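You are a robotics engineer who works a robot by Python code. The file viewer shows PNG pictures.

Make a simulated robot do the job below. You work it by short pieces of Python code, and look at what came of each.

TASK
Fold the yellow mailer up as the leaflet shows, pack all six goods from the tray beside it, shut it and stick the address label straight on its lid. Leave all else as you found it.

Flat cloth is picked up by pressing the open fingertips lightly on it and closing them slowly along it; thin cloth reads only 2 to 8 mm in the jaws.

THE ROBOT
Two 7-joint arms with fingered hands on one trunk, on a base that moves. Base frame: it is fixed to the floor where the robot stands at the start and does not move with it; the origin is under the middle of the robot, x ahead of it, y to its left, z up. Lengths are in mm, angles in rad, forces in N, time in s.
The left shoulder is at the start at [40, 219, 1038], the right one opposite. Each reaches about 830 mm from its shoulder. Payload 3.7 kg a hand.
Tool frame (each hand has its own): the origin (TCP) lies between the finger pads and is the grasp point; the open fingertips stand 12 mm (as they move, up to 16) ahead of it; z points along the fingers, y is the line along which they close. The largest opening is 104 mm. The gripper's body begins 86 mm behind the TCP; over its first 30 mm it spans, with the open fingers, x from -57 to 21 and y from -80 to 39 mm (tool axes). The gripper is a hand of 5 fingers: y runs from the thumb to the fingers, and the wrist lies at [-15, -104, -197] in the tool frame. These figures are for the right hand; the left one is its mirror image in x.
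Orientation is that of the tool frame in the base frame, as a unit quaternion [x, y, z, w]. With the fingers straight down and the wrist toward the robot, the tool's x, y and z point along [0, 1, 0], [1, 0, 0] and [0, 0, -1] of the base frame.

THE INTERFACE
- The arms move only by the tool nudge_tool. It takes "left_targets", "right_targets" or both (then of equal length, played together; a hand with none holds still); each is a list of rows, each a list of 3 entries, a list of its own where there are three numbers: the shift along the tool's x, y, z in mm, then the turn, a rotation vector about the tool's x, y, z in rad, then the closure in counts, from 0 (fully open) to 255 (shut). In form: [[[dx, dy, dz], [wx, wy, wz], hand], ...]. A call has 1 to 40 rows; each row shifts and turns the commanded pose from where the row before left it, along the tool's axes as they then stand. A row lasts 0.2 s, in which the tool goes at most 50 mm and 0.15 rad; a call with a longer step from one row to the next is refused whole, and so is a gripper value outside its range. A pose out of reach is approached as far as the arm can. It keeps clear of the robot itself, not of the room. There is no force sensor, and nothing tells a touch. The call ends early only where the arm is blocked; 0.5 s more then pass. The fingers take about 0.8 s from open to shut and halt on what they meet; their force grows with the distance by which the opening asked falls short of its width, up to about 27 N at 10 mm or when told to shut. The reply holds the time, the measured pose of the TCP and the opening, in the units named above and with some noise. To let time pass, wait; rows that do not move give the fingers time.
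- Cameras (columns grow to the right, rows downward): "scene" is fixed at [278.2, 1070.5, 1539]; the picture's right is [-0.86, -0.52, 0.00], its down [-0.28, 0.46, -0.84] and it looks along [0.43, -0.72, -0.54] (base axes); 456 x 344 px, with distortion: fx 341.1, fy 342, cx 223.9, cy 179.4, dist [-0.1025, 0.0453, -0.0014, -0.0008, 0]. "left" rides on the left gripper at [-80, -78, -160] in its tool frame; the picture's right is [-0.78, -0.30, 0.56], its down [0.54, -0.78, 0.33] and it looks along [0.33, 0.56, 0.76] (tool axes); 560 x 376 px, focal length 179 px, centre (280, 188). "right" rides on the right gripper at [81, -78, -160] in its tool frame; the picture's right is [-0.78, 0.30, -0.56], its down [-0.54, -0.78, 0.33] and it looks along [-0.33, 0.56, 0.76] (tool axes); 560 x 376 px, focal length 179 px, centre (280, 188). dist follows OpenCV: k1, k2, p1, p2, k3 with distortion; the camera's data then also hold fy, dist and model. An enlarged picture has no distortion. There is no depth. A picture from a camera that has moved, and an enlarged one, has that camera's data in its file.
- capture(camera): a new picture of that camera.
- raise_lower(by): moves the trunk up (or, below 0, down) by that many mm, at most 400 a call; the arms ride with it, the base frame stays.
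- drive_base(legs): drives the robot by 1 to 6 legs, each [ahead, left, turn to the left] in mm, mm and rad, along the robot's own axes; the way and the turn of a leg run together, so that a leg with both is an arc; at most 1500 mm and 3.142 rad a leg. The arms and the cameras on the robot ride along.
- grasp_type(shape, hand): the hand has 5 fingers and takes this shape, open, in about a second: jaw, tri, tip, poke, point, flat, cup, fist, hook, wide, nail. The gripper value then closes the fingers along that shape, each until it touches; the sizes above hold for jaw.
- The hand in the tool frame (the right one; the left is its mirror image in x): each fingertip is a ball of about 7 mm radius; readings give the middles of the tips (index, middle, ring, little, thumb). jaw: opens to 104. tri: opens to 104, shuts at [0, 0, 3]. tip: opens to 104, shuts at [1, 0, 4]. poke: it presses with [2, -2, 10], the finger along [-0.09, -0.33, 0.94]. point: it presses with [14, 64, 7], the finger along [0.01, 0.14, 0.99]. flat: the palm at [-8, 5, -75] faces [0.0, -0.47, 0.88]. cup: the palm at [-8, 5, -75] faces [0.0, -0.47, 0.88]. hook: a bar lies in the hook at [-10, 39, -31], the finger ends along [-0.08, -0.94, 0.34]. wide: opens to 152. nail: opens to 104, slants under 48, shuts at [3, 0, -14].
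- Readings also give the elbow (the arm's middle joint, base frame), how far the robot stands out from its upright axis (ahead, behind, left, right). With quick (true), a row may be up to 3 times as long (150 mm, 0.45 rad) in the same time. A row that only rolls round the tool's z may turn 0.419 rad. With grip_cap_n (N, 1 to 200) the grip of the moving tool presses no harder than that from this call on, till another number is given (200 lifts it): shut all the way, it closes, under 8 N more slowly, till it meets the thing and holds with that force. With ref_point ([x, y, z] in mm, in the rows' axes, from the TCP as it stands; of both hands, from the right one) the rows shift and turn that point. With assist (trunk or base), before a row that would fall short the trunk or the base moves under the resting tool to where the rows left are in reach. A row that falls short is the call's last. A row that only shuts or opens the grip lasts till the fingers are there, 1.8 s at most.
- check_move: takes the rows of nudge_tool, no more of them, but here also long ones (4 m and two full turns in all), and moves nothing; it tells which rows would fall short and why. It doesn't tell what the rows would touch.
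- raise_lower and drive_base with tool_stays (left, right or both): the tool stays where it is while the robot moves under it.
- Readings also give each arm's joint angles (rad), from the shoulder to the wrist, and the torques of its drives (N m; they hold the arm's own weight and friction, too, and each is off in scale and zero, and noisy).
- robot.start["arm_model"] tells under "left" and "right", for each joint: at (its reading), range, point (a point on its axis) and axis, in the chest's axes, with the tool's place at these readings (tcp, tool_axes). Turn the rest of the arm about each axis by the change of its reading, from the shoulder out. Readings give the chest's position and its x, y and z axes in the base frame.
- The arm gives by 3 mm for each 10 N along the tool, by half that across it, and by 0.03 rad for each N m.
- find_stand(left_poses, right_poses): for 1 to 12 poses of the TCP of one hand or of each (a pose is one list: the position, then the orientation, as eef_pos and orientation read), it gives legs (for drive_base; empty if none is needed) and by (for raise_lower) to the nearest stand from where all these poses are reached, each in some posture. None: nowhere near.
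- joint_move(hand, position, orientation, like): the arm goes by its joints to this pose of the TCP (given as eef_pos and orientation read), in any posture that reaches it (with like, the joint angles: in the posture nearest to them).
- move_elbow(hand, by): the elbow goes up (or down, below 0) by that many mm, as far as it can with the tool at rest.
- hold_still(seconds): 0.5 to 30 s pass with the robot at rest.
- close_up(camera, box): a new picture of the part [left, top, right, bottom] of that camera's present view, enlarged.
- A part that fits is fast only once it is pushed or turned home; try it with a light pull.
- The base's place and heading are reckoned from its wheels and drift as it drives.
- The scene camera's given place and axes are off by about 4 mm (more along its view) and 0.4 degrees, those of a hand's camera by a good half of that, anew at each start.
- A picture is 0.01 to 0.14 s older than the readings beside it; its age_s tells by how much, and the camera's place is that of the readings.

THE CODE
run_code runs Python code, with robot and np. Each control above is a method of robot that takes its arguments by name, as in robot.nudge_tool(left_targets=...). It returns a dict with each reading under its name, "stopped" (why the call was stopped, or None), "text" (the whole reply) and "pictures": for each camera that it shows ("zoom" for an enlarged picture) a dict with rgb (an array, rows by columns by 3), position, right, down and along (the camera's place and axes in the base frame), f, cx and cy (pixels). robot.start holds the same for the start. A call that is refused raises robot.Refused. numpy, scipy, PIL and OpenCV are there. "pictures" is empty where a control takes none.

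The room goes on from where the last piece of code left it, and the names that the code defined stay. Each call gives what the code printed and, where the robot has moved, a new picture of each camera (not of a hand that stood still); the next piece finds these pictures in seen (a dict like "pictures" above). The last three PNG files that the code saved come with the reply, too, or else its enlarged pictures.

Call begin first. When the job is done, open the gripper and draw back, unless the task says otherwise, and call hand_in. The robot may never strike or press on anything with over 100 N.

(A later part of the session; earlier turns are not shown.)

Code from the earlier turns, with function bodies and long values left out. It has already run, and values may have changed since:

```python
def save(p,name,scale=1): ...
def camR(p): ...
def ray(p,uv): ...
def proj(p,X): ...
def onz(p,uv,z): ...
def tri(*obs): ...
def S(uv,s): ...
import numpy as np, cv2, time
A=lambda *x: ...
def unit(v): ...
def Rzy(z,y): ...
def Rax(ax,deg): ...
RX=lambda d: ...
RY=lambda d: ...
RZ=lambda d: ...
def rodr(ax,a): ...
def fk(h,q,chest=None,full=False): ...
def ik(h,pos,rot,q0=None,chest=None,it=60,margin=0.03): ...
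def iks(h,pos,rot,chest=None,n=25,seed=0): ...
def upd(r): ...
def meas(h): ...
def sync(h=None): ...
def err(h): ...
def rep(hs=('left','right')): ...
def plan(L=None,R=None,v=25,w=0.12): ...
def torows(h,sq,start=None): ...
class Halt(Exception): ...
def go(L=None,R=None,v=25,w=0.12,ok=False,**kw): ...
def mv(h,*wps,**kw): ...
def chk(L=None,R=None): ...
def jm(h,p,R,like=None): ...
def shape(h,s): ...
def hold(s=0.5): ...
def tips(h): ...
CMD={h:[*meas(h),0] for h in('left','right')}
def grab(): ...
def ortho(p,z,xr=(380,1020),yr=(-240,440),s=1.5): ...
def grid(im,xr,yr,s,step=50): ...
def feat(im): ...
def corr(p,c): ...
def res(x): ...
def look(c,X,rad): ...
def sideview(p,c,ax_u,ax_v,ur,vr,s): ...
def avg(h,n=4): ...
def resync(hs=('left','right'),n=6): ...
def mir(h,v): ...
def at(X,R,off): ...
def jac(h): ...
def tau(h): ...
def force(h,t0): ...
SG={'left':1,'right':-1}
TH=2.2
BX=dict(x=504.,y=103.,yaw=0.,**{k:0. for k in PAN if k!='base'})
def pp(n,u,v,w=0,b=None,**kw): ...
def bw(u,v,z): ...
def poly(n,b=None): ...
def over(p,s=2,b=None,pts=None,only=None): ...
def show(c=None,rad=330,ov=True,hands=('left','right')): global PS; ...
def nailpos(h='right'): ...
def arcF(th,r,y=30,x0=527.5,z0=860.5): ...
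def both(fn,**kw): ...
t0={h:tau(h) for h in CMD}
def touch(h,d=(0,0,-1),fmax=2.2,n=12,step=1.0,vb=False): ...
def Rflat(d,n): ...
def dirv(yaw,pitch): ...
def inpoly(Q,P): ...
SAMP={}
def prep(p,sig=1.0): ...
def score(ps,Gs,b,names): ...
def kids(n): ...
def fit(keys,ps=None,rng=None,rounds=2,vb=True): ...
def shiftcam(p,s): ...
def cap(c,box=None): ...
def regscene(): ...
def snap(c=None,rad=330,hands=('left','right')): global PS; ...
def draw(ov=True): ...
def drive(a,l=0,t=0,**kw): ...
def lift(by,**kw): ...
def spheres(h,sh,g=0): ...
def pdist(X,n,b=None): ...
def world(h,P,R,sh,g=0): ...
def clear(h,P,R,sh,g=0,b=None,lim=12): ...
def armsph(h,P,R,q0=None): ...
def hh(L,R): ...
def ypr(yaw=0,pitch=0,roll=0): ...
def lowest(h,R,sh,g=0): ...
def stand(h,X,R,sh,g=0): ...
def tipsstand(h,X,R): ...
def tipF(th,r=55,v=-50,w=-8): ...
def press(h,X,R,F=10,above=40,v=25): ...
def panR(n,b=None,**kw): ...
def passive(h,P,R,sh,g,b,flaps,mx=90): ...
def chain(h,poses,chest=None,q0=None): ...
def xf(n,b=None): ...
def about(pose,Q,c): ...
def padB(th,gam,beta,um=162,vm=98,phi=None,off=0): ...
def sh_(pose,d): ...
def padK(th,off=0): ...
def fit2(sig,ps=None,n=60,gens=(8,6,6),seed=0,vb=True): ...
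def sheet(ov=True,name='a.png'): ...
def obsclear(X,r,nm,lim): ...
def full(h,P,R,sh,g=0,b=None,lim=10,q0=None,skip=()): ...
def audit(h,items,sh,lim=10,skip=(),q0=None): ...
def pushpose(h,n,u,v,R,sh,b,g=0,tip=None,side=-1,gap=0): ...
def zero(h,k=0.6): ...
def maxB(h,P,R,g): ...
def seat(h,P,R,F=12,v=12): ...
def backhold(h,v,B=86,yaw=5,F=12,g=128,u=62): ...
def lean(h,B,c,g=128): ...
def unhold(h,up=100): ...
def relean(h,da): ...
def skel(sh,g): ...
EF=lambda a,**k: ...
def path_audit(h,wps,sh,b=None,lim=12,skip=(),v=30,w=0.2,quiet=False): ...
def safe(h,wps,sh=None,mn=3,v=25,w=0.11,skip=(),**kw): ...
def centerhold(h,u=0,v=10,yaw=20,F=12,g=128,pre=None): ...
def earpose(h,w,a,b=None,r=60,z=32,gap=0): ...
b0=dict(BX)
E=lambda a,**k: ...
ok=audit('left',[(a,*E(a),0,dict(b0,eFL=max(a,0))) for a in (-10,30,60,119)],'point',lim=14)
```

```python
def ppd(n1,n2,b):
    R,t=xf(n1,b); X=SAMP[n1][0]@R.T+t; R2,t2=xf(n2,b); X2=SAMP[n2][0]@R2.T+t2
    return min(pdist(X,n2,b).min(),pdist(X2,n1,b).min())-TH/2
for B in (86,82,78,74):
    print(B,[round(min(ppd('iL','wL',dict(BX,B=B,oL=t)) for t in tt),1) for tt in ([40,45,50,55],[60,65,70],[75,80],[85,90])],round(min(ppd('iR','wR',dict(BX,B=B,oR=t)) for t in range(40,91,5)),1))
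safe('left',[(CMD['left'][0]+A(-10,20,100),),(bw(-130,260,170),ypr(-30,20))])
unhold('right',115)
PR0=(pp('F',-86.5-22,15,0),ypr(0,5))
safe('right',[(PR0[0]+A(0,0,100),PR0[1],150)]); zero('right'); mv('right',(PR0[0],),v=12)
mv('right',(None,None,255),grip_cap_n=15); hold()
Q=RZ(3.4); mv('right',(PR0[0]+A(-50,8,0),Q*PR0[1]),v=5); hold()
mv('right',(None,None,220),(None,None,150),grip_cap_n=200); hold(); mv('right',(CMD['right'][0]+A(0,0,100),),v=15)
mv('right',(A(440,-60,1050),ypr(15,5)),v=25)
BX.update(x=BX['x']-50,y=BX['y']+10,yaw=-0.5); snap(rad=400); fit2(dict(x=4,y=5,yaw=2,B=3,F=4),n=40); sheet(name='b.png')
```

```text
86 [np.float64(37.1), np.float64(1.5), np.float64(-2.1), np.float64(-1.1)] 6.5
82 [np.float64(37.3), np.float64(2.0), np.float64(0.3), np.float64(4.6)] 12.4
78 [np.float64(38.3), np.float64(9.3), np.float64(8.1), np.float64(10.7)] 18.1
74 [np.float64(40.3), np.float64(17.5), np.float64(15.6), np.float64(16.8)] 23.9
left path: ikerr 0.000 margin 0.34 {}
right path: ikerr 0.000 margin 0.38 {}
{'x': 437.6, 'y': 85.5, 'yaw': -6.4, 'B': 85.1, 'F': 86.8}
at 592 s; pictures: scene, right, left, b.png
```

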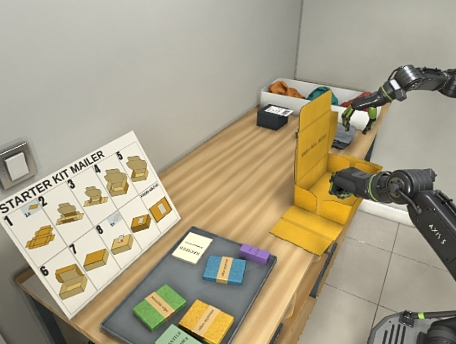

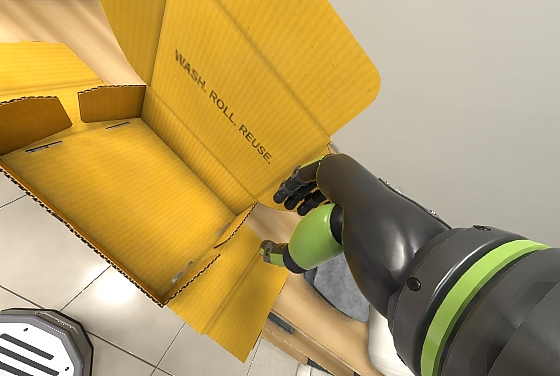

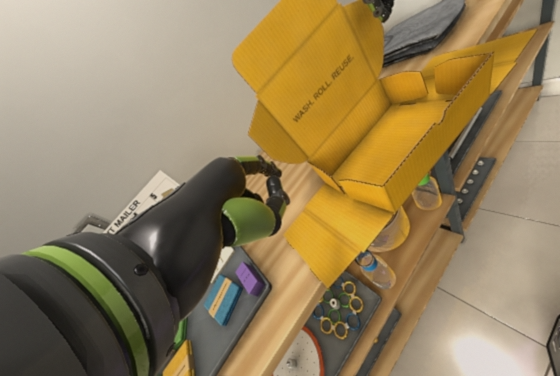

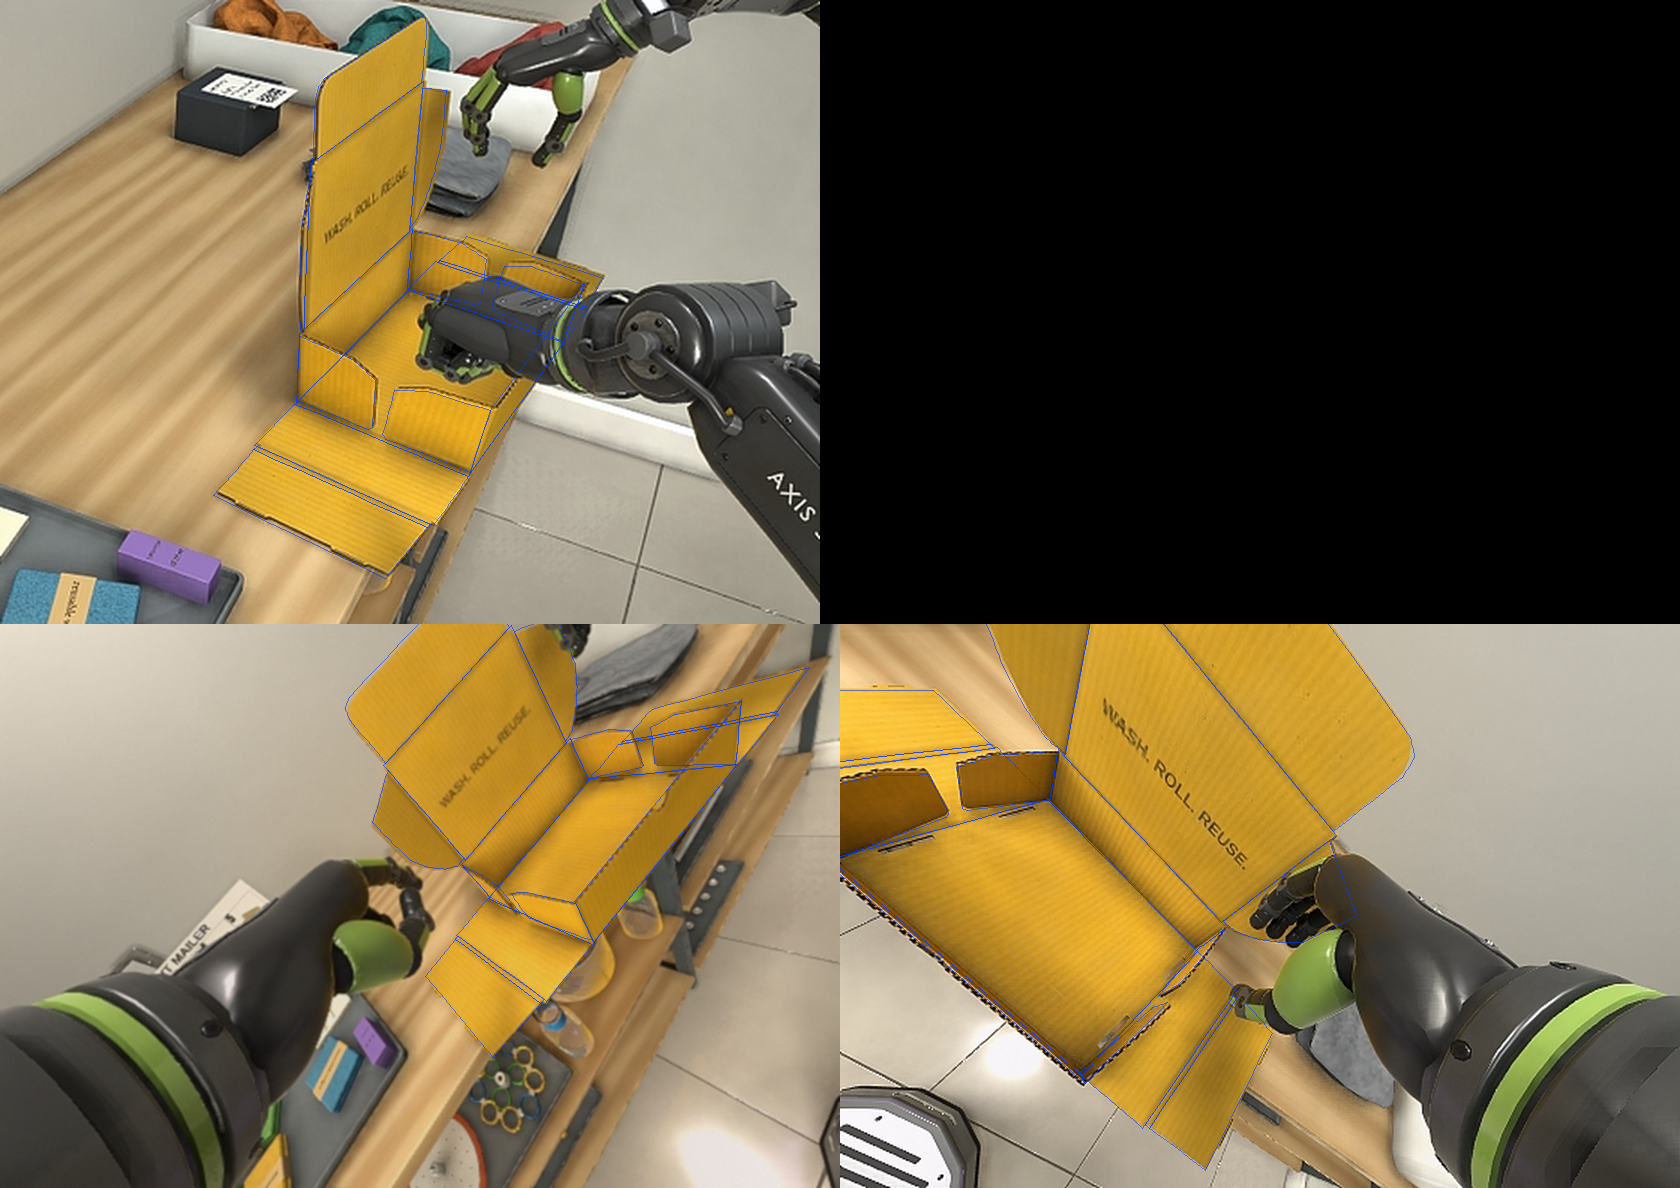

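```python
def sidepose(h,a,b,u=-68,r=62,yaw=18,pitch=49,gap=0):
    s=SG[h]; n='oL' if s>0 else 'oR'
    return pushpose(h,n,u,s*(133.5+r),ypr(-s*yaw,pitch),'point',dict(b,**{n:a}),gap=gap)
b0=dict(BX); SD=lambda a,**k: sidepose('right',a,b0,**k)
ok=audit('right',[(a,*SD(a),0,dict(b0,oR=max(a,0))) for a in (-16,0,20,45,70,90)],'point',lim=14)
safe('right',[(bw(-170,-260,130),ypr(18,35))]); shape('right','point')
shape('left','jaw'); centerhold('left',22,-5,yaw=25,F=17)
print(hh((*meas('left'),'jaw',128),(*SD(90),'point',0)))
safe('right',[sh_(SD(-16),(-50,-10,60)),sh_(SD(-16),(-45,-10,0)),SD(-16)],v=15); zero('right')
mv('right',*[SD(a) for a in np.linspace(-14,50,16)],v=6); hold()
BX.update(oR=48); snap(rad=400); fit2(dict(x=2,y=2,yaw=1,oR=4,sR=2),n=24); sheet(name='a.png')
```

```text
-16 OK m0.54 el1.97 
0 OK m0.48 el2.03 oR:0(index2) sR:5(index2) iR:10(index2)
20 OK m0.39 el2.12 oR:0(index2) sR:3(index2) iR:7(index2)
45 OK m0.28 el2.23 oR:0(index2) sR:2(index2) iR:5(index2)
70 OK m0.21 el2.30 oR:0(index3) sR:2(index2) iR:6(index2)
90 OK m0.19 el2.32 F:9(index2) eFR:1(index3) oR:0(index3) sR:6(index2) iR:10(index2)
right path: ikerr 0.236 margin 0.03 {}
right hand would fall short: row 1 (row 1: joint 4 at its end (1 is at the shoulder); short by 116.0 mm and 0.262 rad; the last pose is in reach with the trunk moved by -300.0 mm; with assist the robot looks for a place from which the rows are in reach)
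right fingertips at the last pose, as now bent (base frame): [[263.0, -143.0, 1004.0], [267.0, -159.0, 1004.0], [269.0, -176.0, 1008.0], [266.0, -191.0, 1019.0], [218.0, -158.0, 972.0]]
Traceback (most recent call last):
  File "code62", line 7, in <module>
    safe('right',[(bw(-170,-260,130),ypr(18,35))]); shape('right','point')
    ~~~~^^^^^^^^^^^^^^^^^^^^^^^^^^^^^^^^^^^^^^^^^^
Halt: reach
at 592 s; pictures: scene
```

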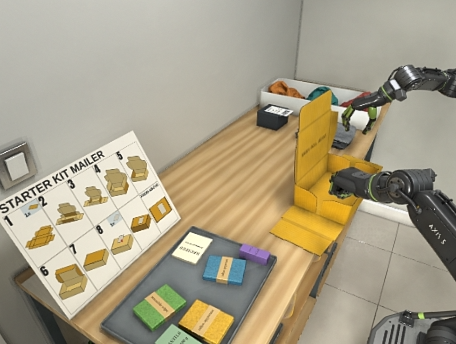

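```python
def rereg(keys=dict(x=4,y=4,yaw=1)):
    snap(rad=400); fit2(keys,ps=[PS['left'],PS['right']],n=30); regscene()
drive(-90); rereg()
b0=dict(BX)
ok=audit('right',[(a,*SD(a),0,dict(b0,oR=max(a,0))) for a in (-16,45,90)],'point',lim=14)
shape('right','point'); safe('right',[(bw(-190,-260,110),ypr(22,35))]); 
shape('left','jaw'); centerhold('left',22,-5,yaw=25,F=17,pre=[(bw(-100,120,180),ypr(-25,5))])
print(hh((*meas('left'),'jaw',128),(*SD(90),'point',0)))
safe('right',[sh_(SD(-16),(-50,-10,60)),sh_(SD(-16),(-45,-10,0)),SD(-16)],v=15); zero('right')
mv('right',*[SD(a) for a in np.linspace(-14,50,16)],v=6); hold()
BX.update(oR=48); snap(rad=400); fit2(dict(x=2,y=2,yaw=1,oR=4,sR=2),n=24); sheet(name='a.png')
```

```text
drive None [-175.7, 101.2, 0.012]
{'x': 437.3, 'y': 86.0, 'yaw': -6.4}
scene off [-3.75  5.25 -0.14]
-16 OK m0.73 el1.78 
45 OK m0.49 el2.02 oR:0(index2) sR:2(index2) iR:5(index2)
90 OK m0.41 el2.10 F:9(index2) eFR:1(index3) oR:0(index3) sR:6(index2) iR:10(index2)
right path: ikerr 0.051 margin 0.03 {}
right hand would fall short: row 1 (row 1: joint 4 at its end (1 is at the shoulder); short by 42.0 mm and 0.122 rad; the last pose is in reach with the trunk moved by 50.0 mm; with assist the robot looks for a place from which the rows are in reach)
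right fingertips at the last pose, as now bent (base frame): [[268.0, -124.0, 1012.0], [188.0, -171.0, 1010.0], [186.0, -187.0, 1013.0], [188.0, -199.0, 1015.0], [227.0, -130.0, 1010.0]]
Traceback (most recent call last):
  File "code63", line 7, in <module>
    shape('right','point'); safe('right',[(bw(-190,-260,110),ypr(22,35))]);
                            ~~~~^^^^^^^^^^^^^^^^^^^^^^^^^^^^^^^^^^^^^^^^^^
Halt: reach
at 595 s; pictures: scene, right, left, 760_zoom.png
```

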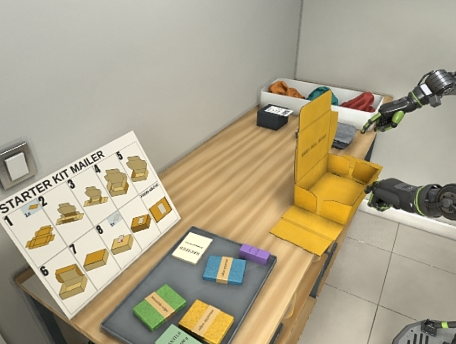

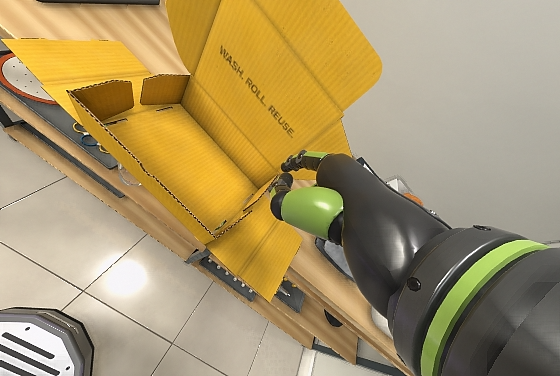

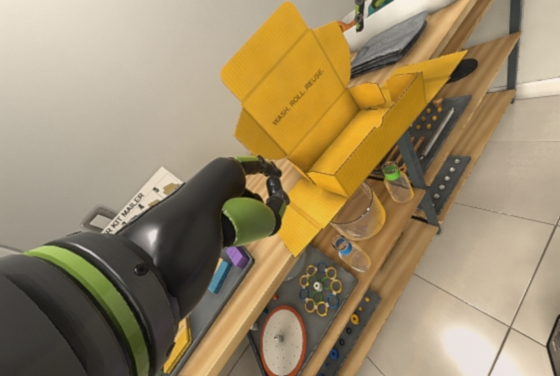

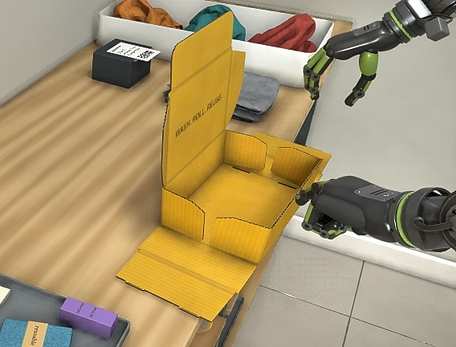

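```python
safe('right',[(A(300,-230,960),ypr(30,40)),sh_(SD(-16),(-50,-30,70))]); 
shape('left','jaw'); centerhold('left',22,-5,yaw=25,F=17,pre=[(bw(-70,120,180),ypr(-25,5))])
print(hh((*meas('left'),'jaw',128),(*SD(90),'point',0)))
safe('right',[sh_(SD(-16),(-45,-10,0)),SD(-16)],v=15); zero('right')
mv('right',*[SD(a) for a in np.linspace(-14,50,16)],v=6); hold()
BX.update(oR=48); snap(rad=400); fit2(dict(x=2,y=2,yaw=1,oR=4,sR=2),n=24); sheet(name='a.png')
```

```text
right path: ikerr 0.001 margin 0.24 {}
left path: ikerr 0.000 margin 0.37 {'lid': (0, 'ring1'), 'B': (0, 'ring1')}
Traceback (most recent call last):
  File "code64", line 3, in <module>
    shape('left','jaw'); centerhold('left',22,-5,yaw=25,F=17,pre=[(bw(-70,120,180),ypr(-25,5))])
                         ~~~~~~~~~~^^^^^^^^^^^^^^^^^^^^^^^^^^^^^^^^^^^^^^^^^^^^^^^^^^^^^^^^^^^^^
Halt: too close
at 601 s; pictures: scene, right, left
```

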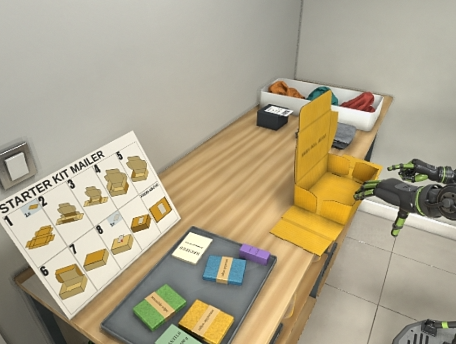

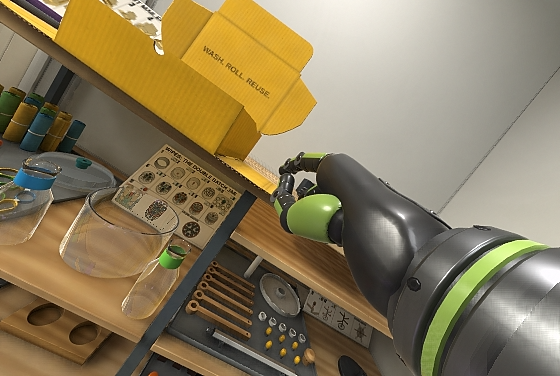

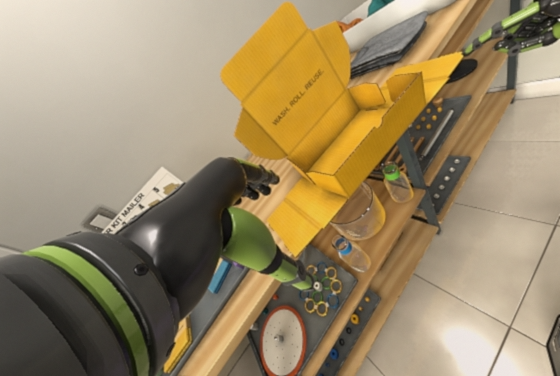

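```python
centerhold('left',10,-5,yaw=22,F=17,pre=[(bw(-70,120,180),ypr(-25,5))])
print(hh((*meas('left'),'jaw',128),(*SD(90),'point',0)))
safe('right',[sh_(SD(-16),(-45,-10,0)),SD(-16)],v=15); zero('right')
mv('right',*[SD(a) for a in np.linspace(-14,50,16)],v=6); hold()
BX.update(oR=48); snap(rad=400); fit2(dict(x=2,y=2,yaw=1,oR=4,sR=2),n=24); sheet(name='a.png')
```

```text
left path: ikerr 0.000 margin 0.37 {}
seat left [ 1.1  1.  15.4] [  0.    0.  -10.8]
(109, 'cam', 'index1')
right path: ikerr 0.000 margin 0.48 {}
{'x': 437.6, 'y': 84.9, 'yaw': -6.3, 'oR': 52.6, 'sR': 0.8}
at 619 s; pictures: scene, right, left, a.png
```

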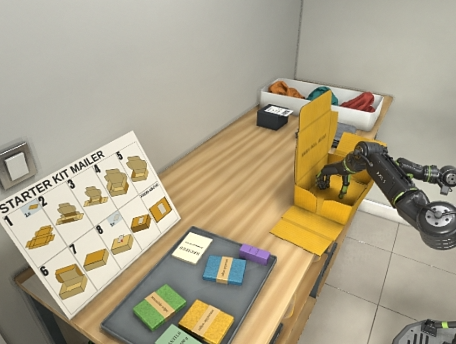

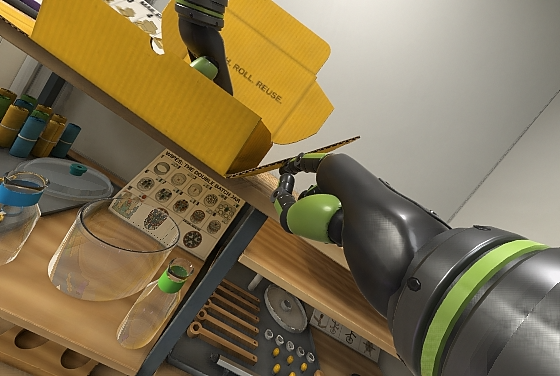

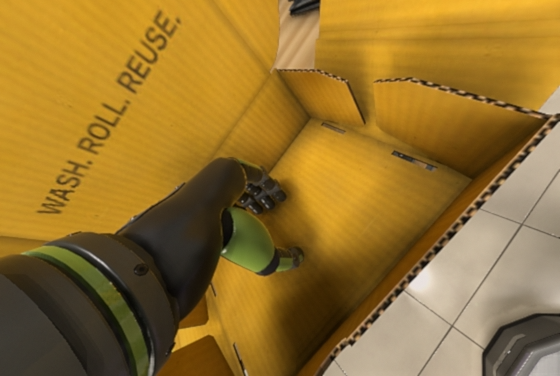

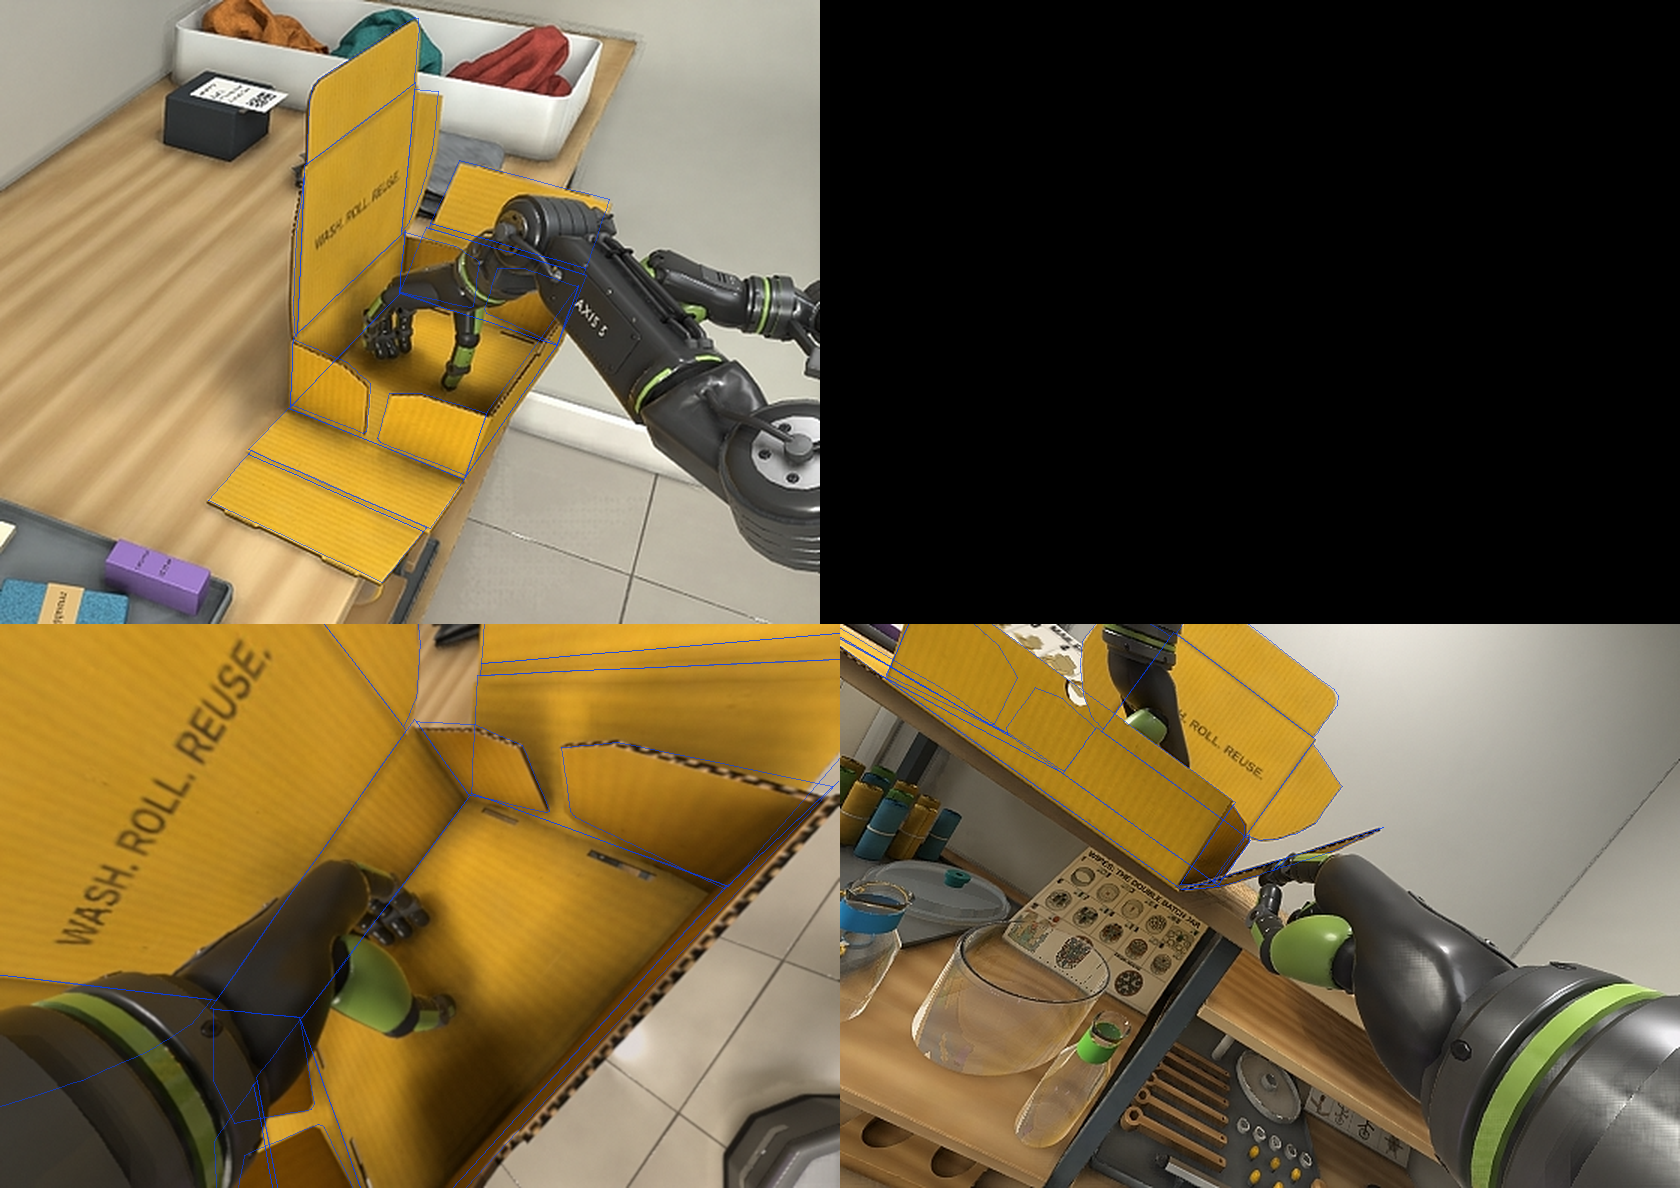

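```python
mv('right',*[SD(a) for a in np.linspace(54,89,10)],v=5); hold()
BX.update(oR=89); snap(rad=400); fit2(dict(x=2,y=2,yaw=1,oR=3,F=3,B=2,eFR=3,eBR=3),n=30); sheet(name='a.png')
mv('right',*[SD(a) for a in np.linspace(84,42,6)],sh_(SD(42),(-40,-10,0)),v=10); hold()
BX.update(oR=58); snap(rad=400); fit2(dict(oR=5,F=3,B=2,eFR=3,eBR=3),n=30)
```

```text
{'x': 437.3, 'y': 86.1, 'yaw': -6.1, 'oR': 90.2, 'F': 85.8, 'B': 84.4, 'eFR': 89.6, 'eBR': 89.4}
{'oR': 54.1, 'F': 86.0, 'B': 85.1, 'eFR': 86.9, 'eBR': 89.0}
at 627 s; pictures: scene, right, a.png
```

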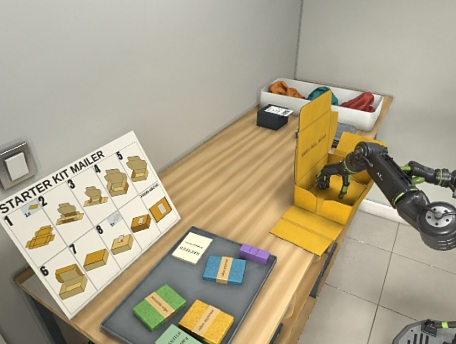

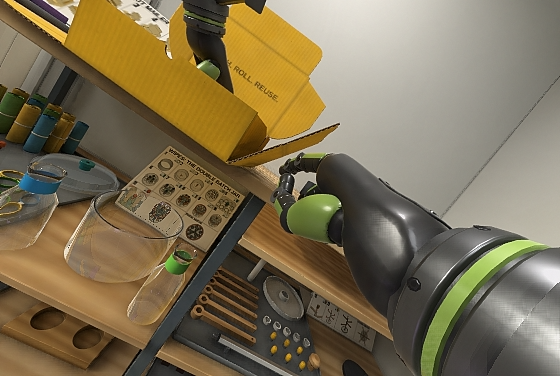

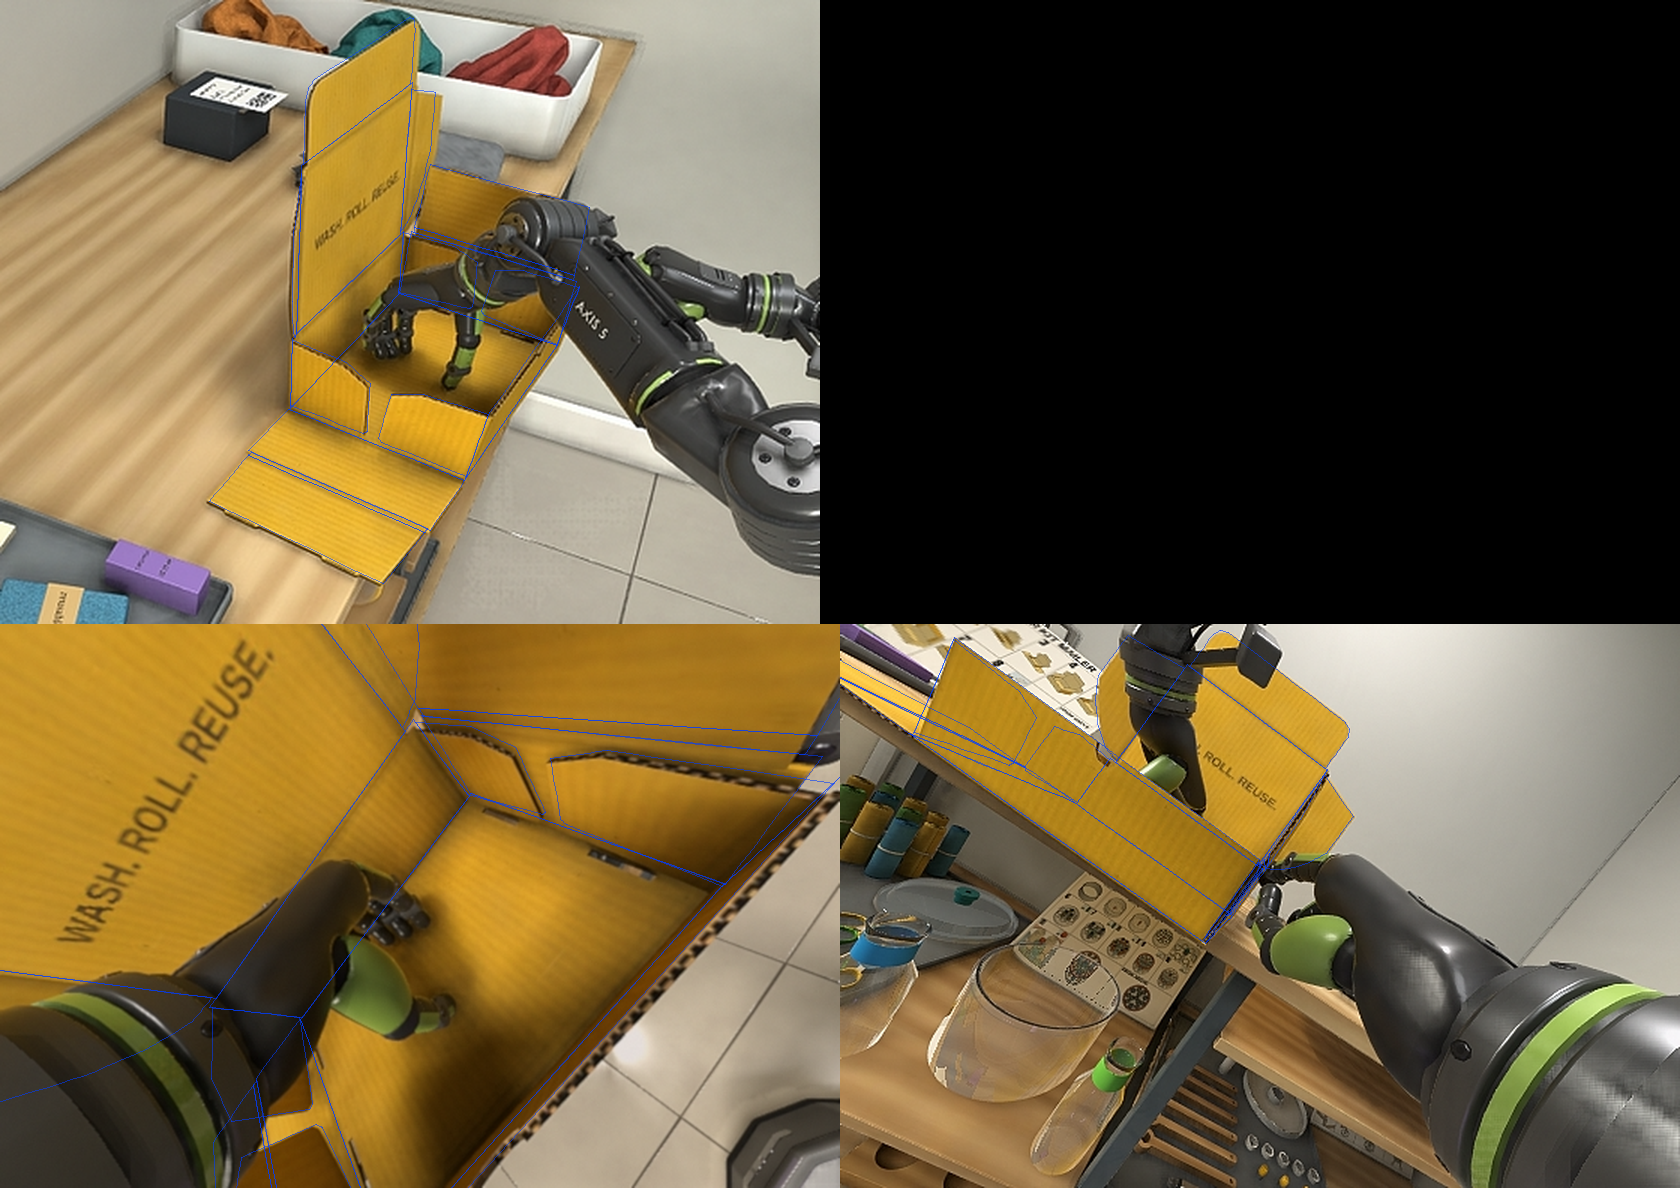

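```python
safe('right',[(CMD['right'][0]+A(-10,-40,20),),(A(300,-230,1000),ypr(25,25))]); shape('right','jaw')
unhold('left',115)
PL=(pp('F',-86.5-22,75,0),ypr(0,5))
safe('left',[(PL[0]+A(0,0,100),PL[1],150)]); zero('left'); mv('left',(PL[0],),v=12)
mv('left',(None,None,255),grip_cap_n=12); hold()
mv('left',(PL[0]+A(-22,-6,0),RZ(4)*PL[1]),v=4); hold()
mv('left',(None,None,220),(None,None,150),grip_cap_n=200); hold(); mv('left',(CMD['left'][0]+A(0,0,100),),v=15)
BX.update(x=BX['x']-10,yaw=1.5)
mv('left',(A(350,330,1030),ypr(-20,10)),v=25)
snap(rad=400); fit2(dict(x=5,y=6,yaw=3.5),n=40); fit2(dict(x=2,y=2,yaw=1,B=2,F=3,oR=3),n=30); sheet(name='b.png')
```

```text
right path: ikerr 0.000 margin 0.28 {}
left path: ikerr 0.000 margin 0.38 {}
{'x': 427.0, 'y': 91.9, 'yaw': 2.2}
{'x': 427.0, 'y': 91.9, 'yaw': 2.3, 'B': 84.7, 'F': 85.4, 'oR': 53.3}
at 652 s; pictures: scene, right, left, b.png
```

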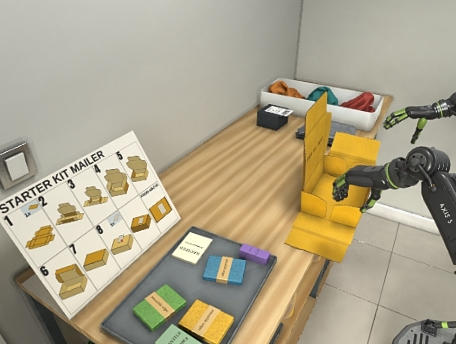

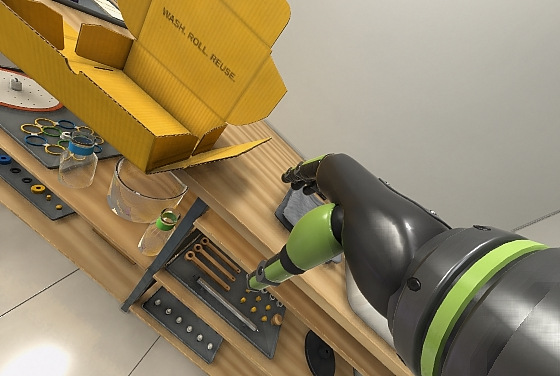

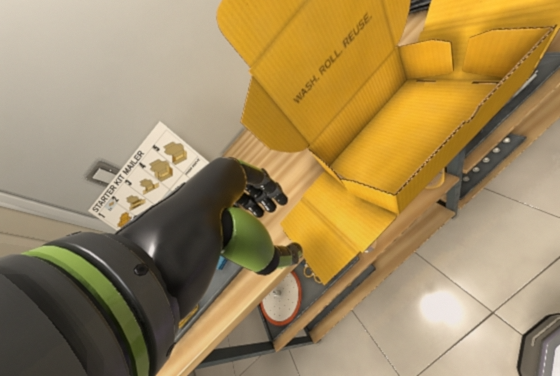

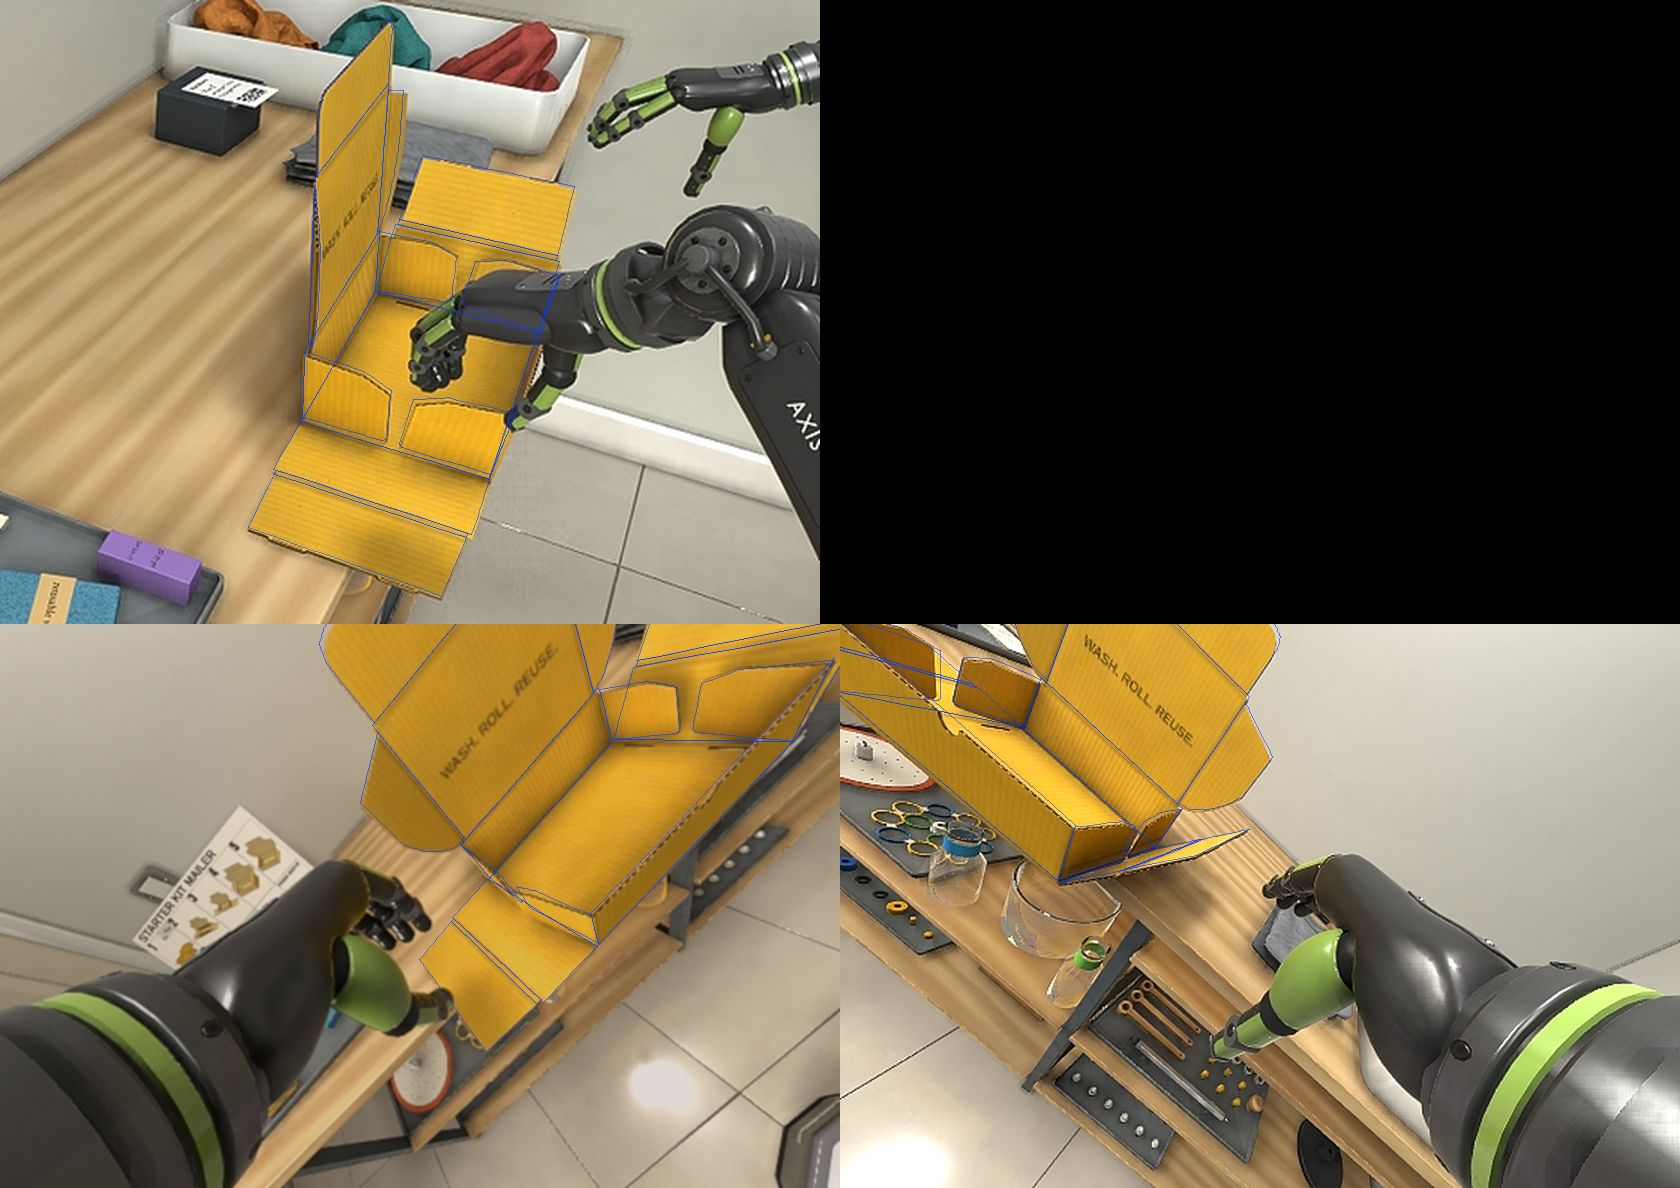

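```python
R=ypr(8,0); c=bw(52,0,TH); P=stand('right',c,R,'jaw',128)
print(maxB('right',P,R,128))
safe('right',[(A(300,-130,1070),ypr(15,10),128),(P+A(-40,0,130),R),(P+A(-15,0,95),R),(P+A(-6,0,25),R)]); seat('right',P,R,16)
R_before=CMD['right'][:2]
lean('right',74,c+A(0,0,7),128); hold()
snap(rad=400,hands=('left',)); BX['B']=75; fit2(dict(B=4),n=16)
mv('right',tuple(R_before),w=0.04,v=4); hold(); print(force('right',t0['right']))
snap(rad=400); fit2(dict(x=2,y=2,yaw=1,B=4),n=24)
print([round(ppd('iL','wL',dict(BX,oL=t)),1) for t in range(55,91,5)])
shape('left','point')
b0=dict(BX); SD=lambda a,**k: sidepose('left',a,b0,**k)
ok=audit('left',[(a,*SD(a),0,dict(b0,oL=max(a,0))) for a in (-16,45,90)],'point',lim=14); print(hh((*SD(90),'point',0),(*meas('right'),'jaw',128)))
safe('left',[(A(290,410,970),ypr(-30,40)),sh_(SD(-16),(-50,30,70)),sh_(SD(-16),(-45,10,0)),SD(-16)],v=18); zero('left')
mv('left',*[SD(a) for a in np.linspace(-14,62,19)],v=6); hold()
BX.update(oL=63); snap(rad=400); fit2(dict(x=2,y=2,yaw=1,oL=4,B=3),n=24); sheet(name='a.png')
```

```text
88.5
right path: ikerr 0.000 margin 0.32 {'B': (11, 'middle1'), 'lid': (12, 'middle1')}
seat right [ 4.6  2.  13.9] [ 0.   0.  -8.5]
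lean 16.0
{'B': 75.1}
[-1.467 -0.156 12.837]
{'x': 426.9, 'y': 92.1, 'yaw': 2.3, 'B': 75.5}
[np.float64(39.5), np.float64(30.2), np.float64(21.0), np.float64(14.4), np.float64(12.9), np.float64(13.4), np.float64(14.5), np.float64(16.1)]
-16 OK m0.75 el1.76 
45 OK m0.51 el2.00 oL:0(index2) sL:2(index2) iL:5(index2)
90 OK m0.43 el2.09 F:9(index2) eFL:1(index3) oL:0(index3) sL:6(index2) iL:10(index2)
(106, 'index2', 'cam')
left path: ikerr 0.001 margin 0.36 {}
{'x': 425.1, 'y': 92.6, 'yaw': 1.9, 'oL': 63.0, 'B': 75.1}
at 682 s; pictures: scene, right, left, a.png
```

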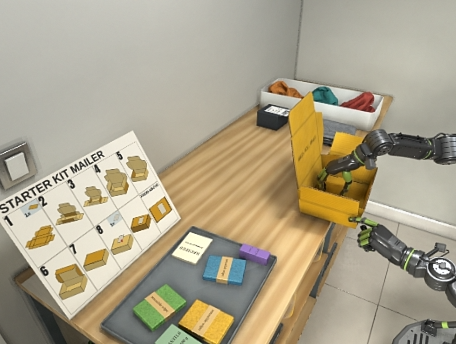

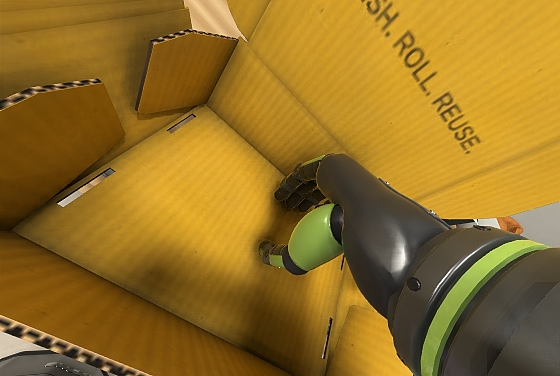

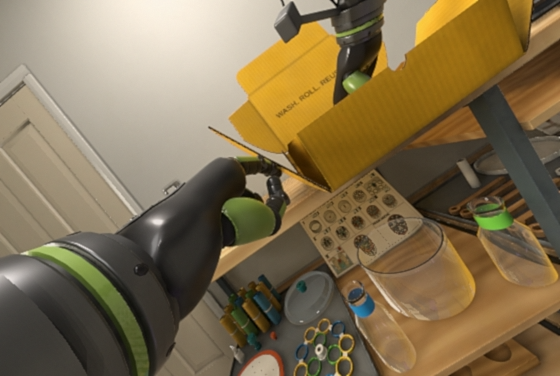

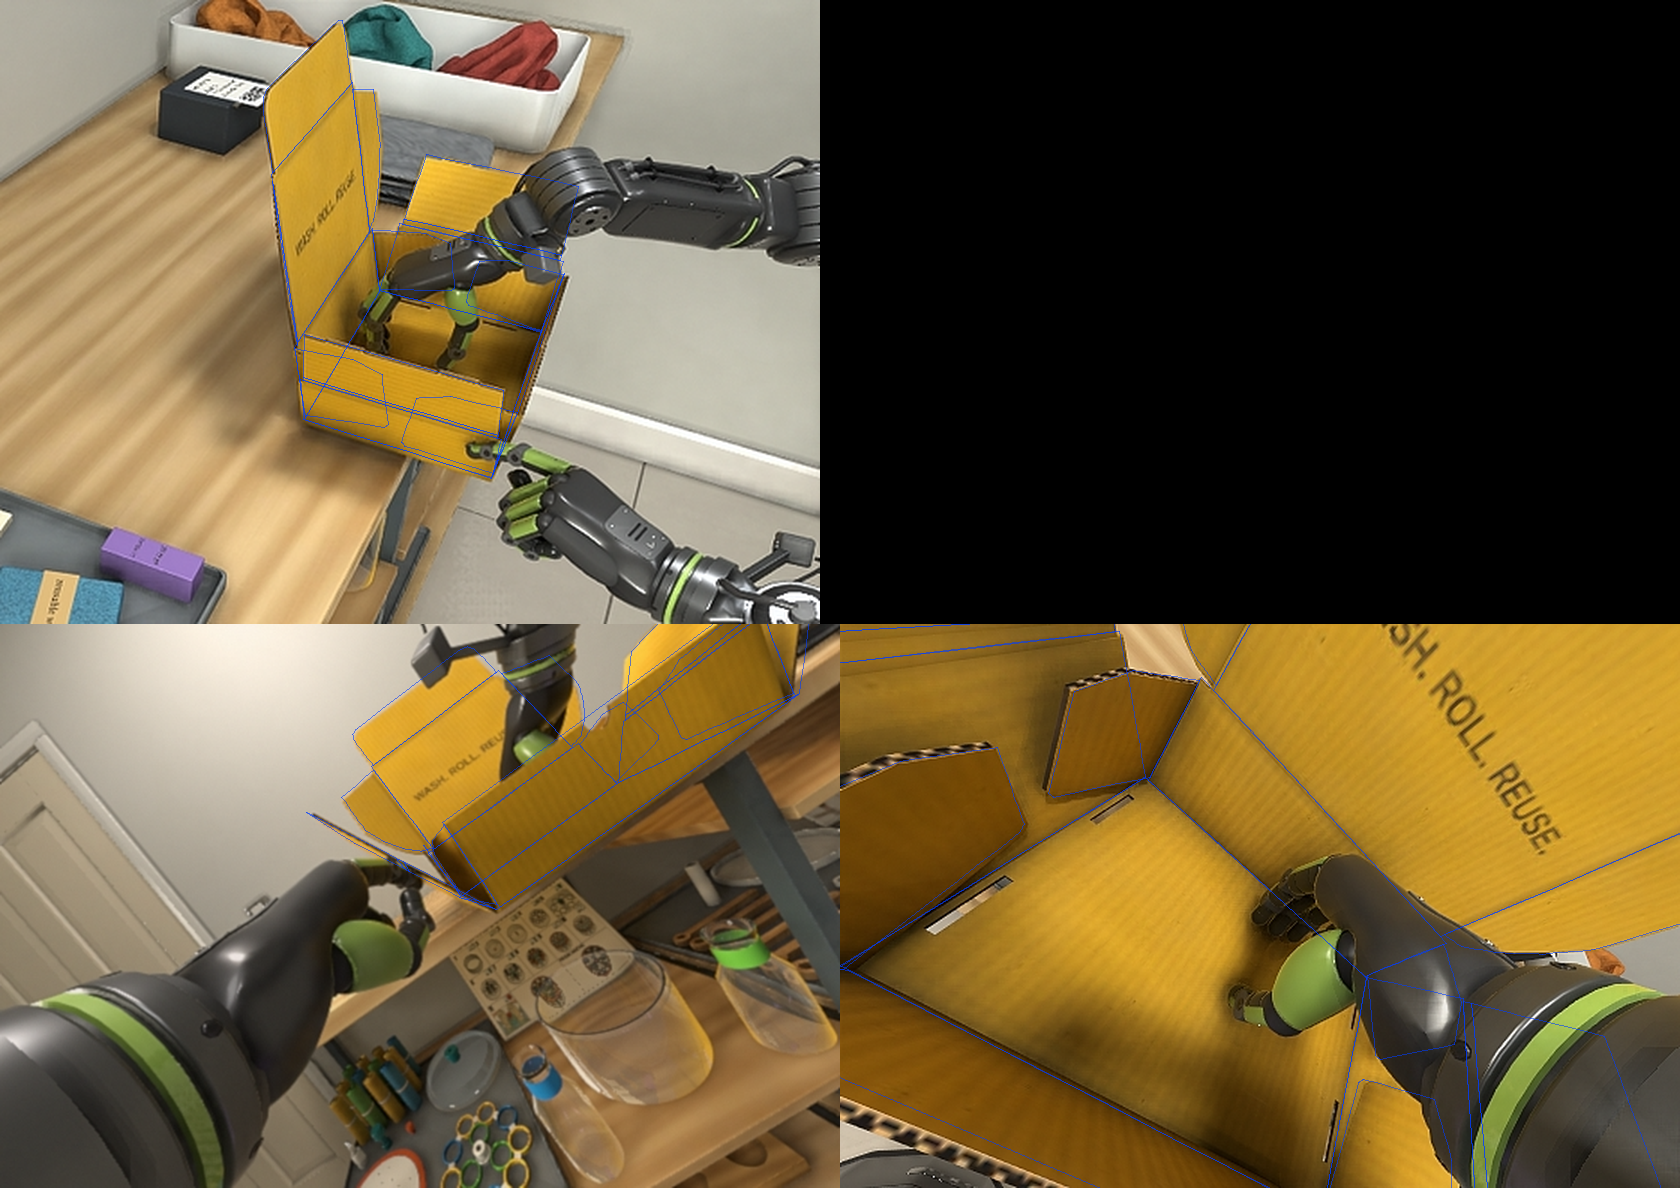

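```python
mv('left',*[SD(a) for a in np.linspace(65,89,8)],v=5); hold()
BX.update(oL=89,eFL=89,eBL=89); snap(rad=400); fit2(dict(x=2,y=2,yaw=1,oL=3,F=3,B=2,eFL=3,eBL=3),n=30); sheet(name='a.png')
mv('left',*[SD(a) for a in np.linspace(84,42,6)],sh_(SD(42),(-40,10,0)),v=10); hold()
BX.update(oL=55); snap(rad=400); fit2(dict(oL=5,F=3,B=2,eFL=3,eBL=3),n=30)
```

```text
{'x': 425.2, 'y': 91.9, 'yaw': 1.7, 'oL': 90.2, 'F': 84.0, 'B': 74.5, 'eFL': 88.8, 'eBL': 88.5}
{'oL': 53.1, 'F': 83.7, 'B': 74.4, 'eFL': 82.9, 'eBL': 83.3}
at 688 s; pictures: scene, left, a.png
```

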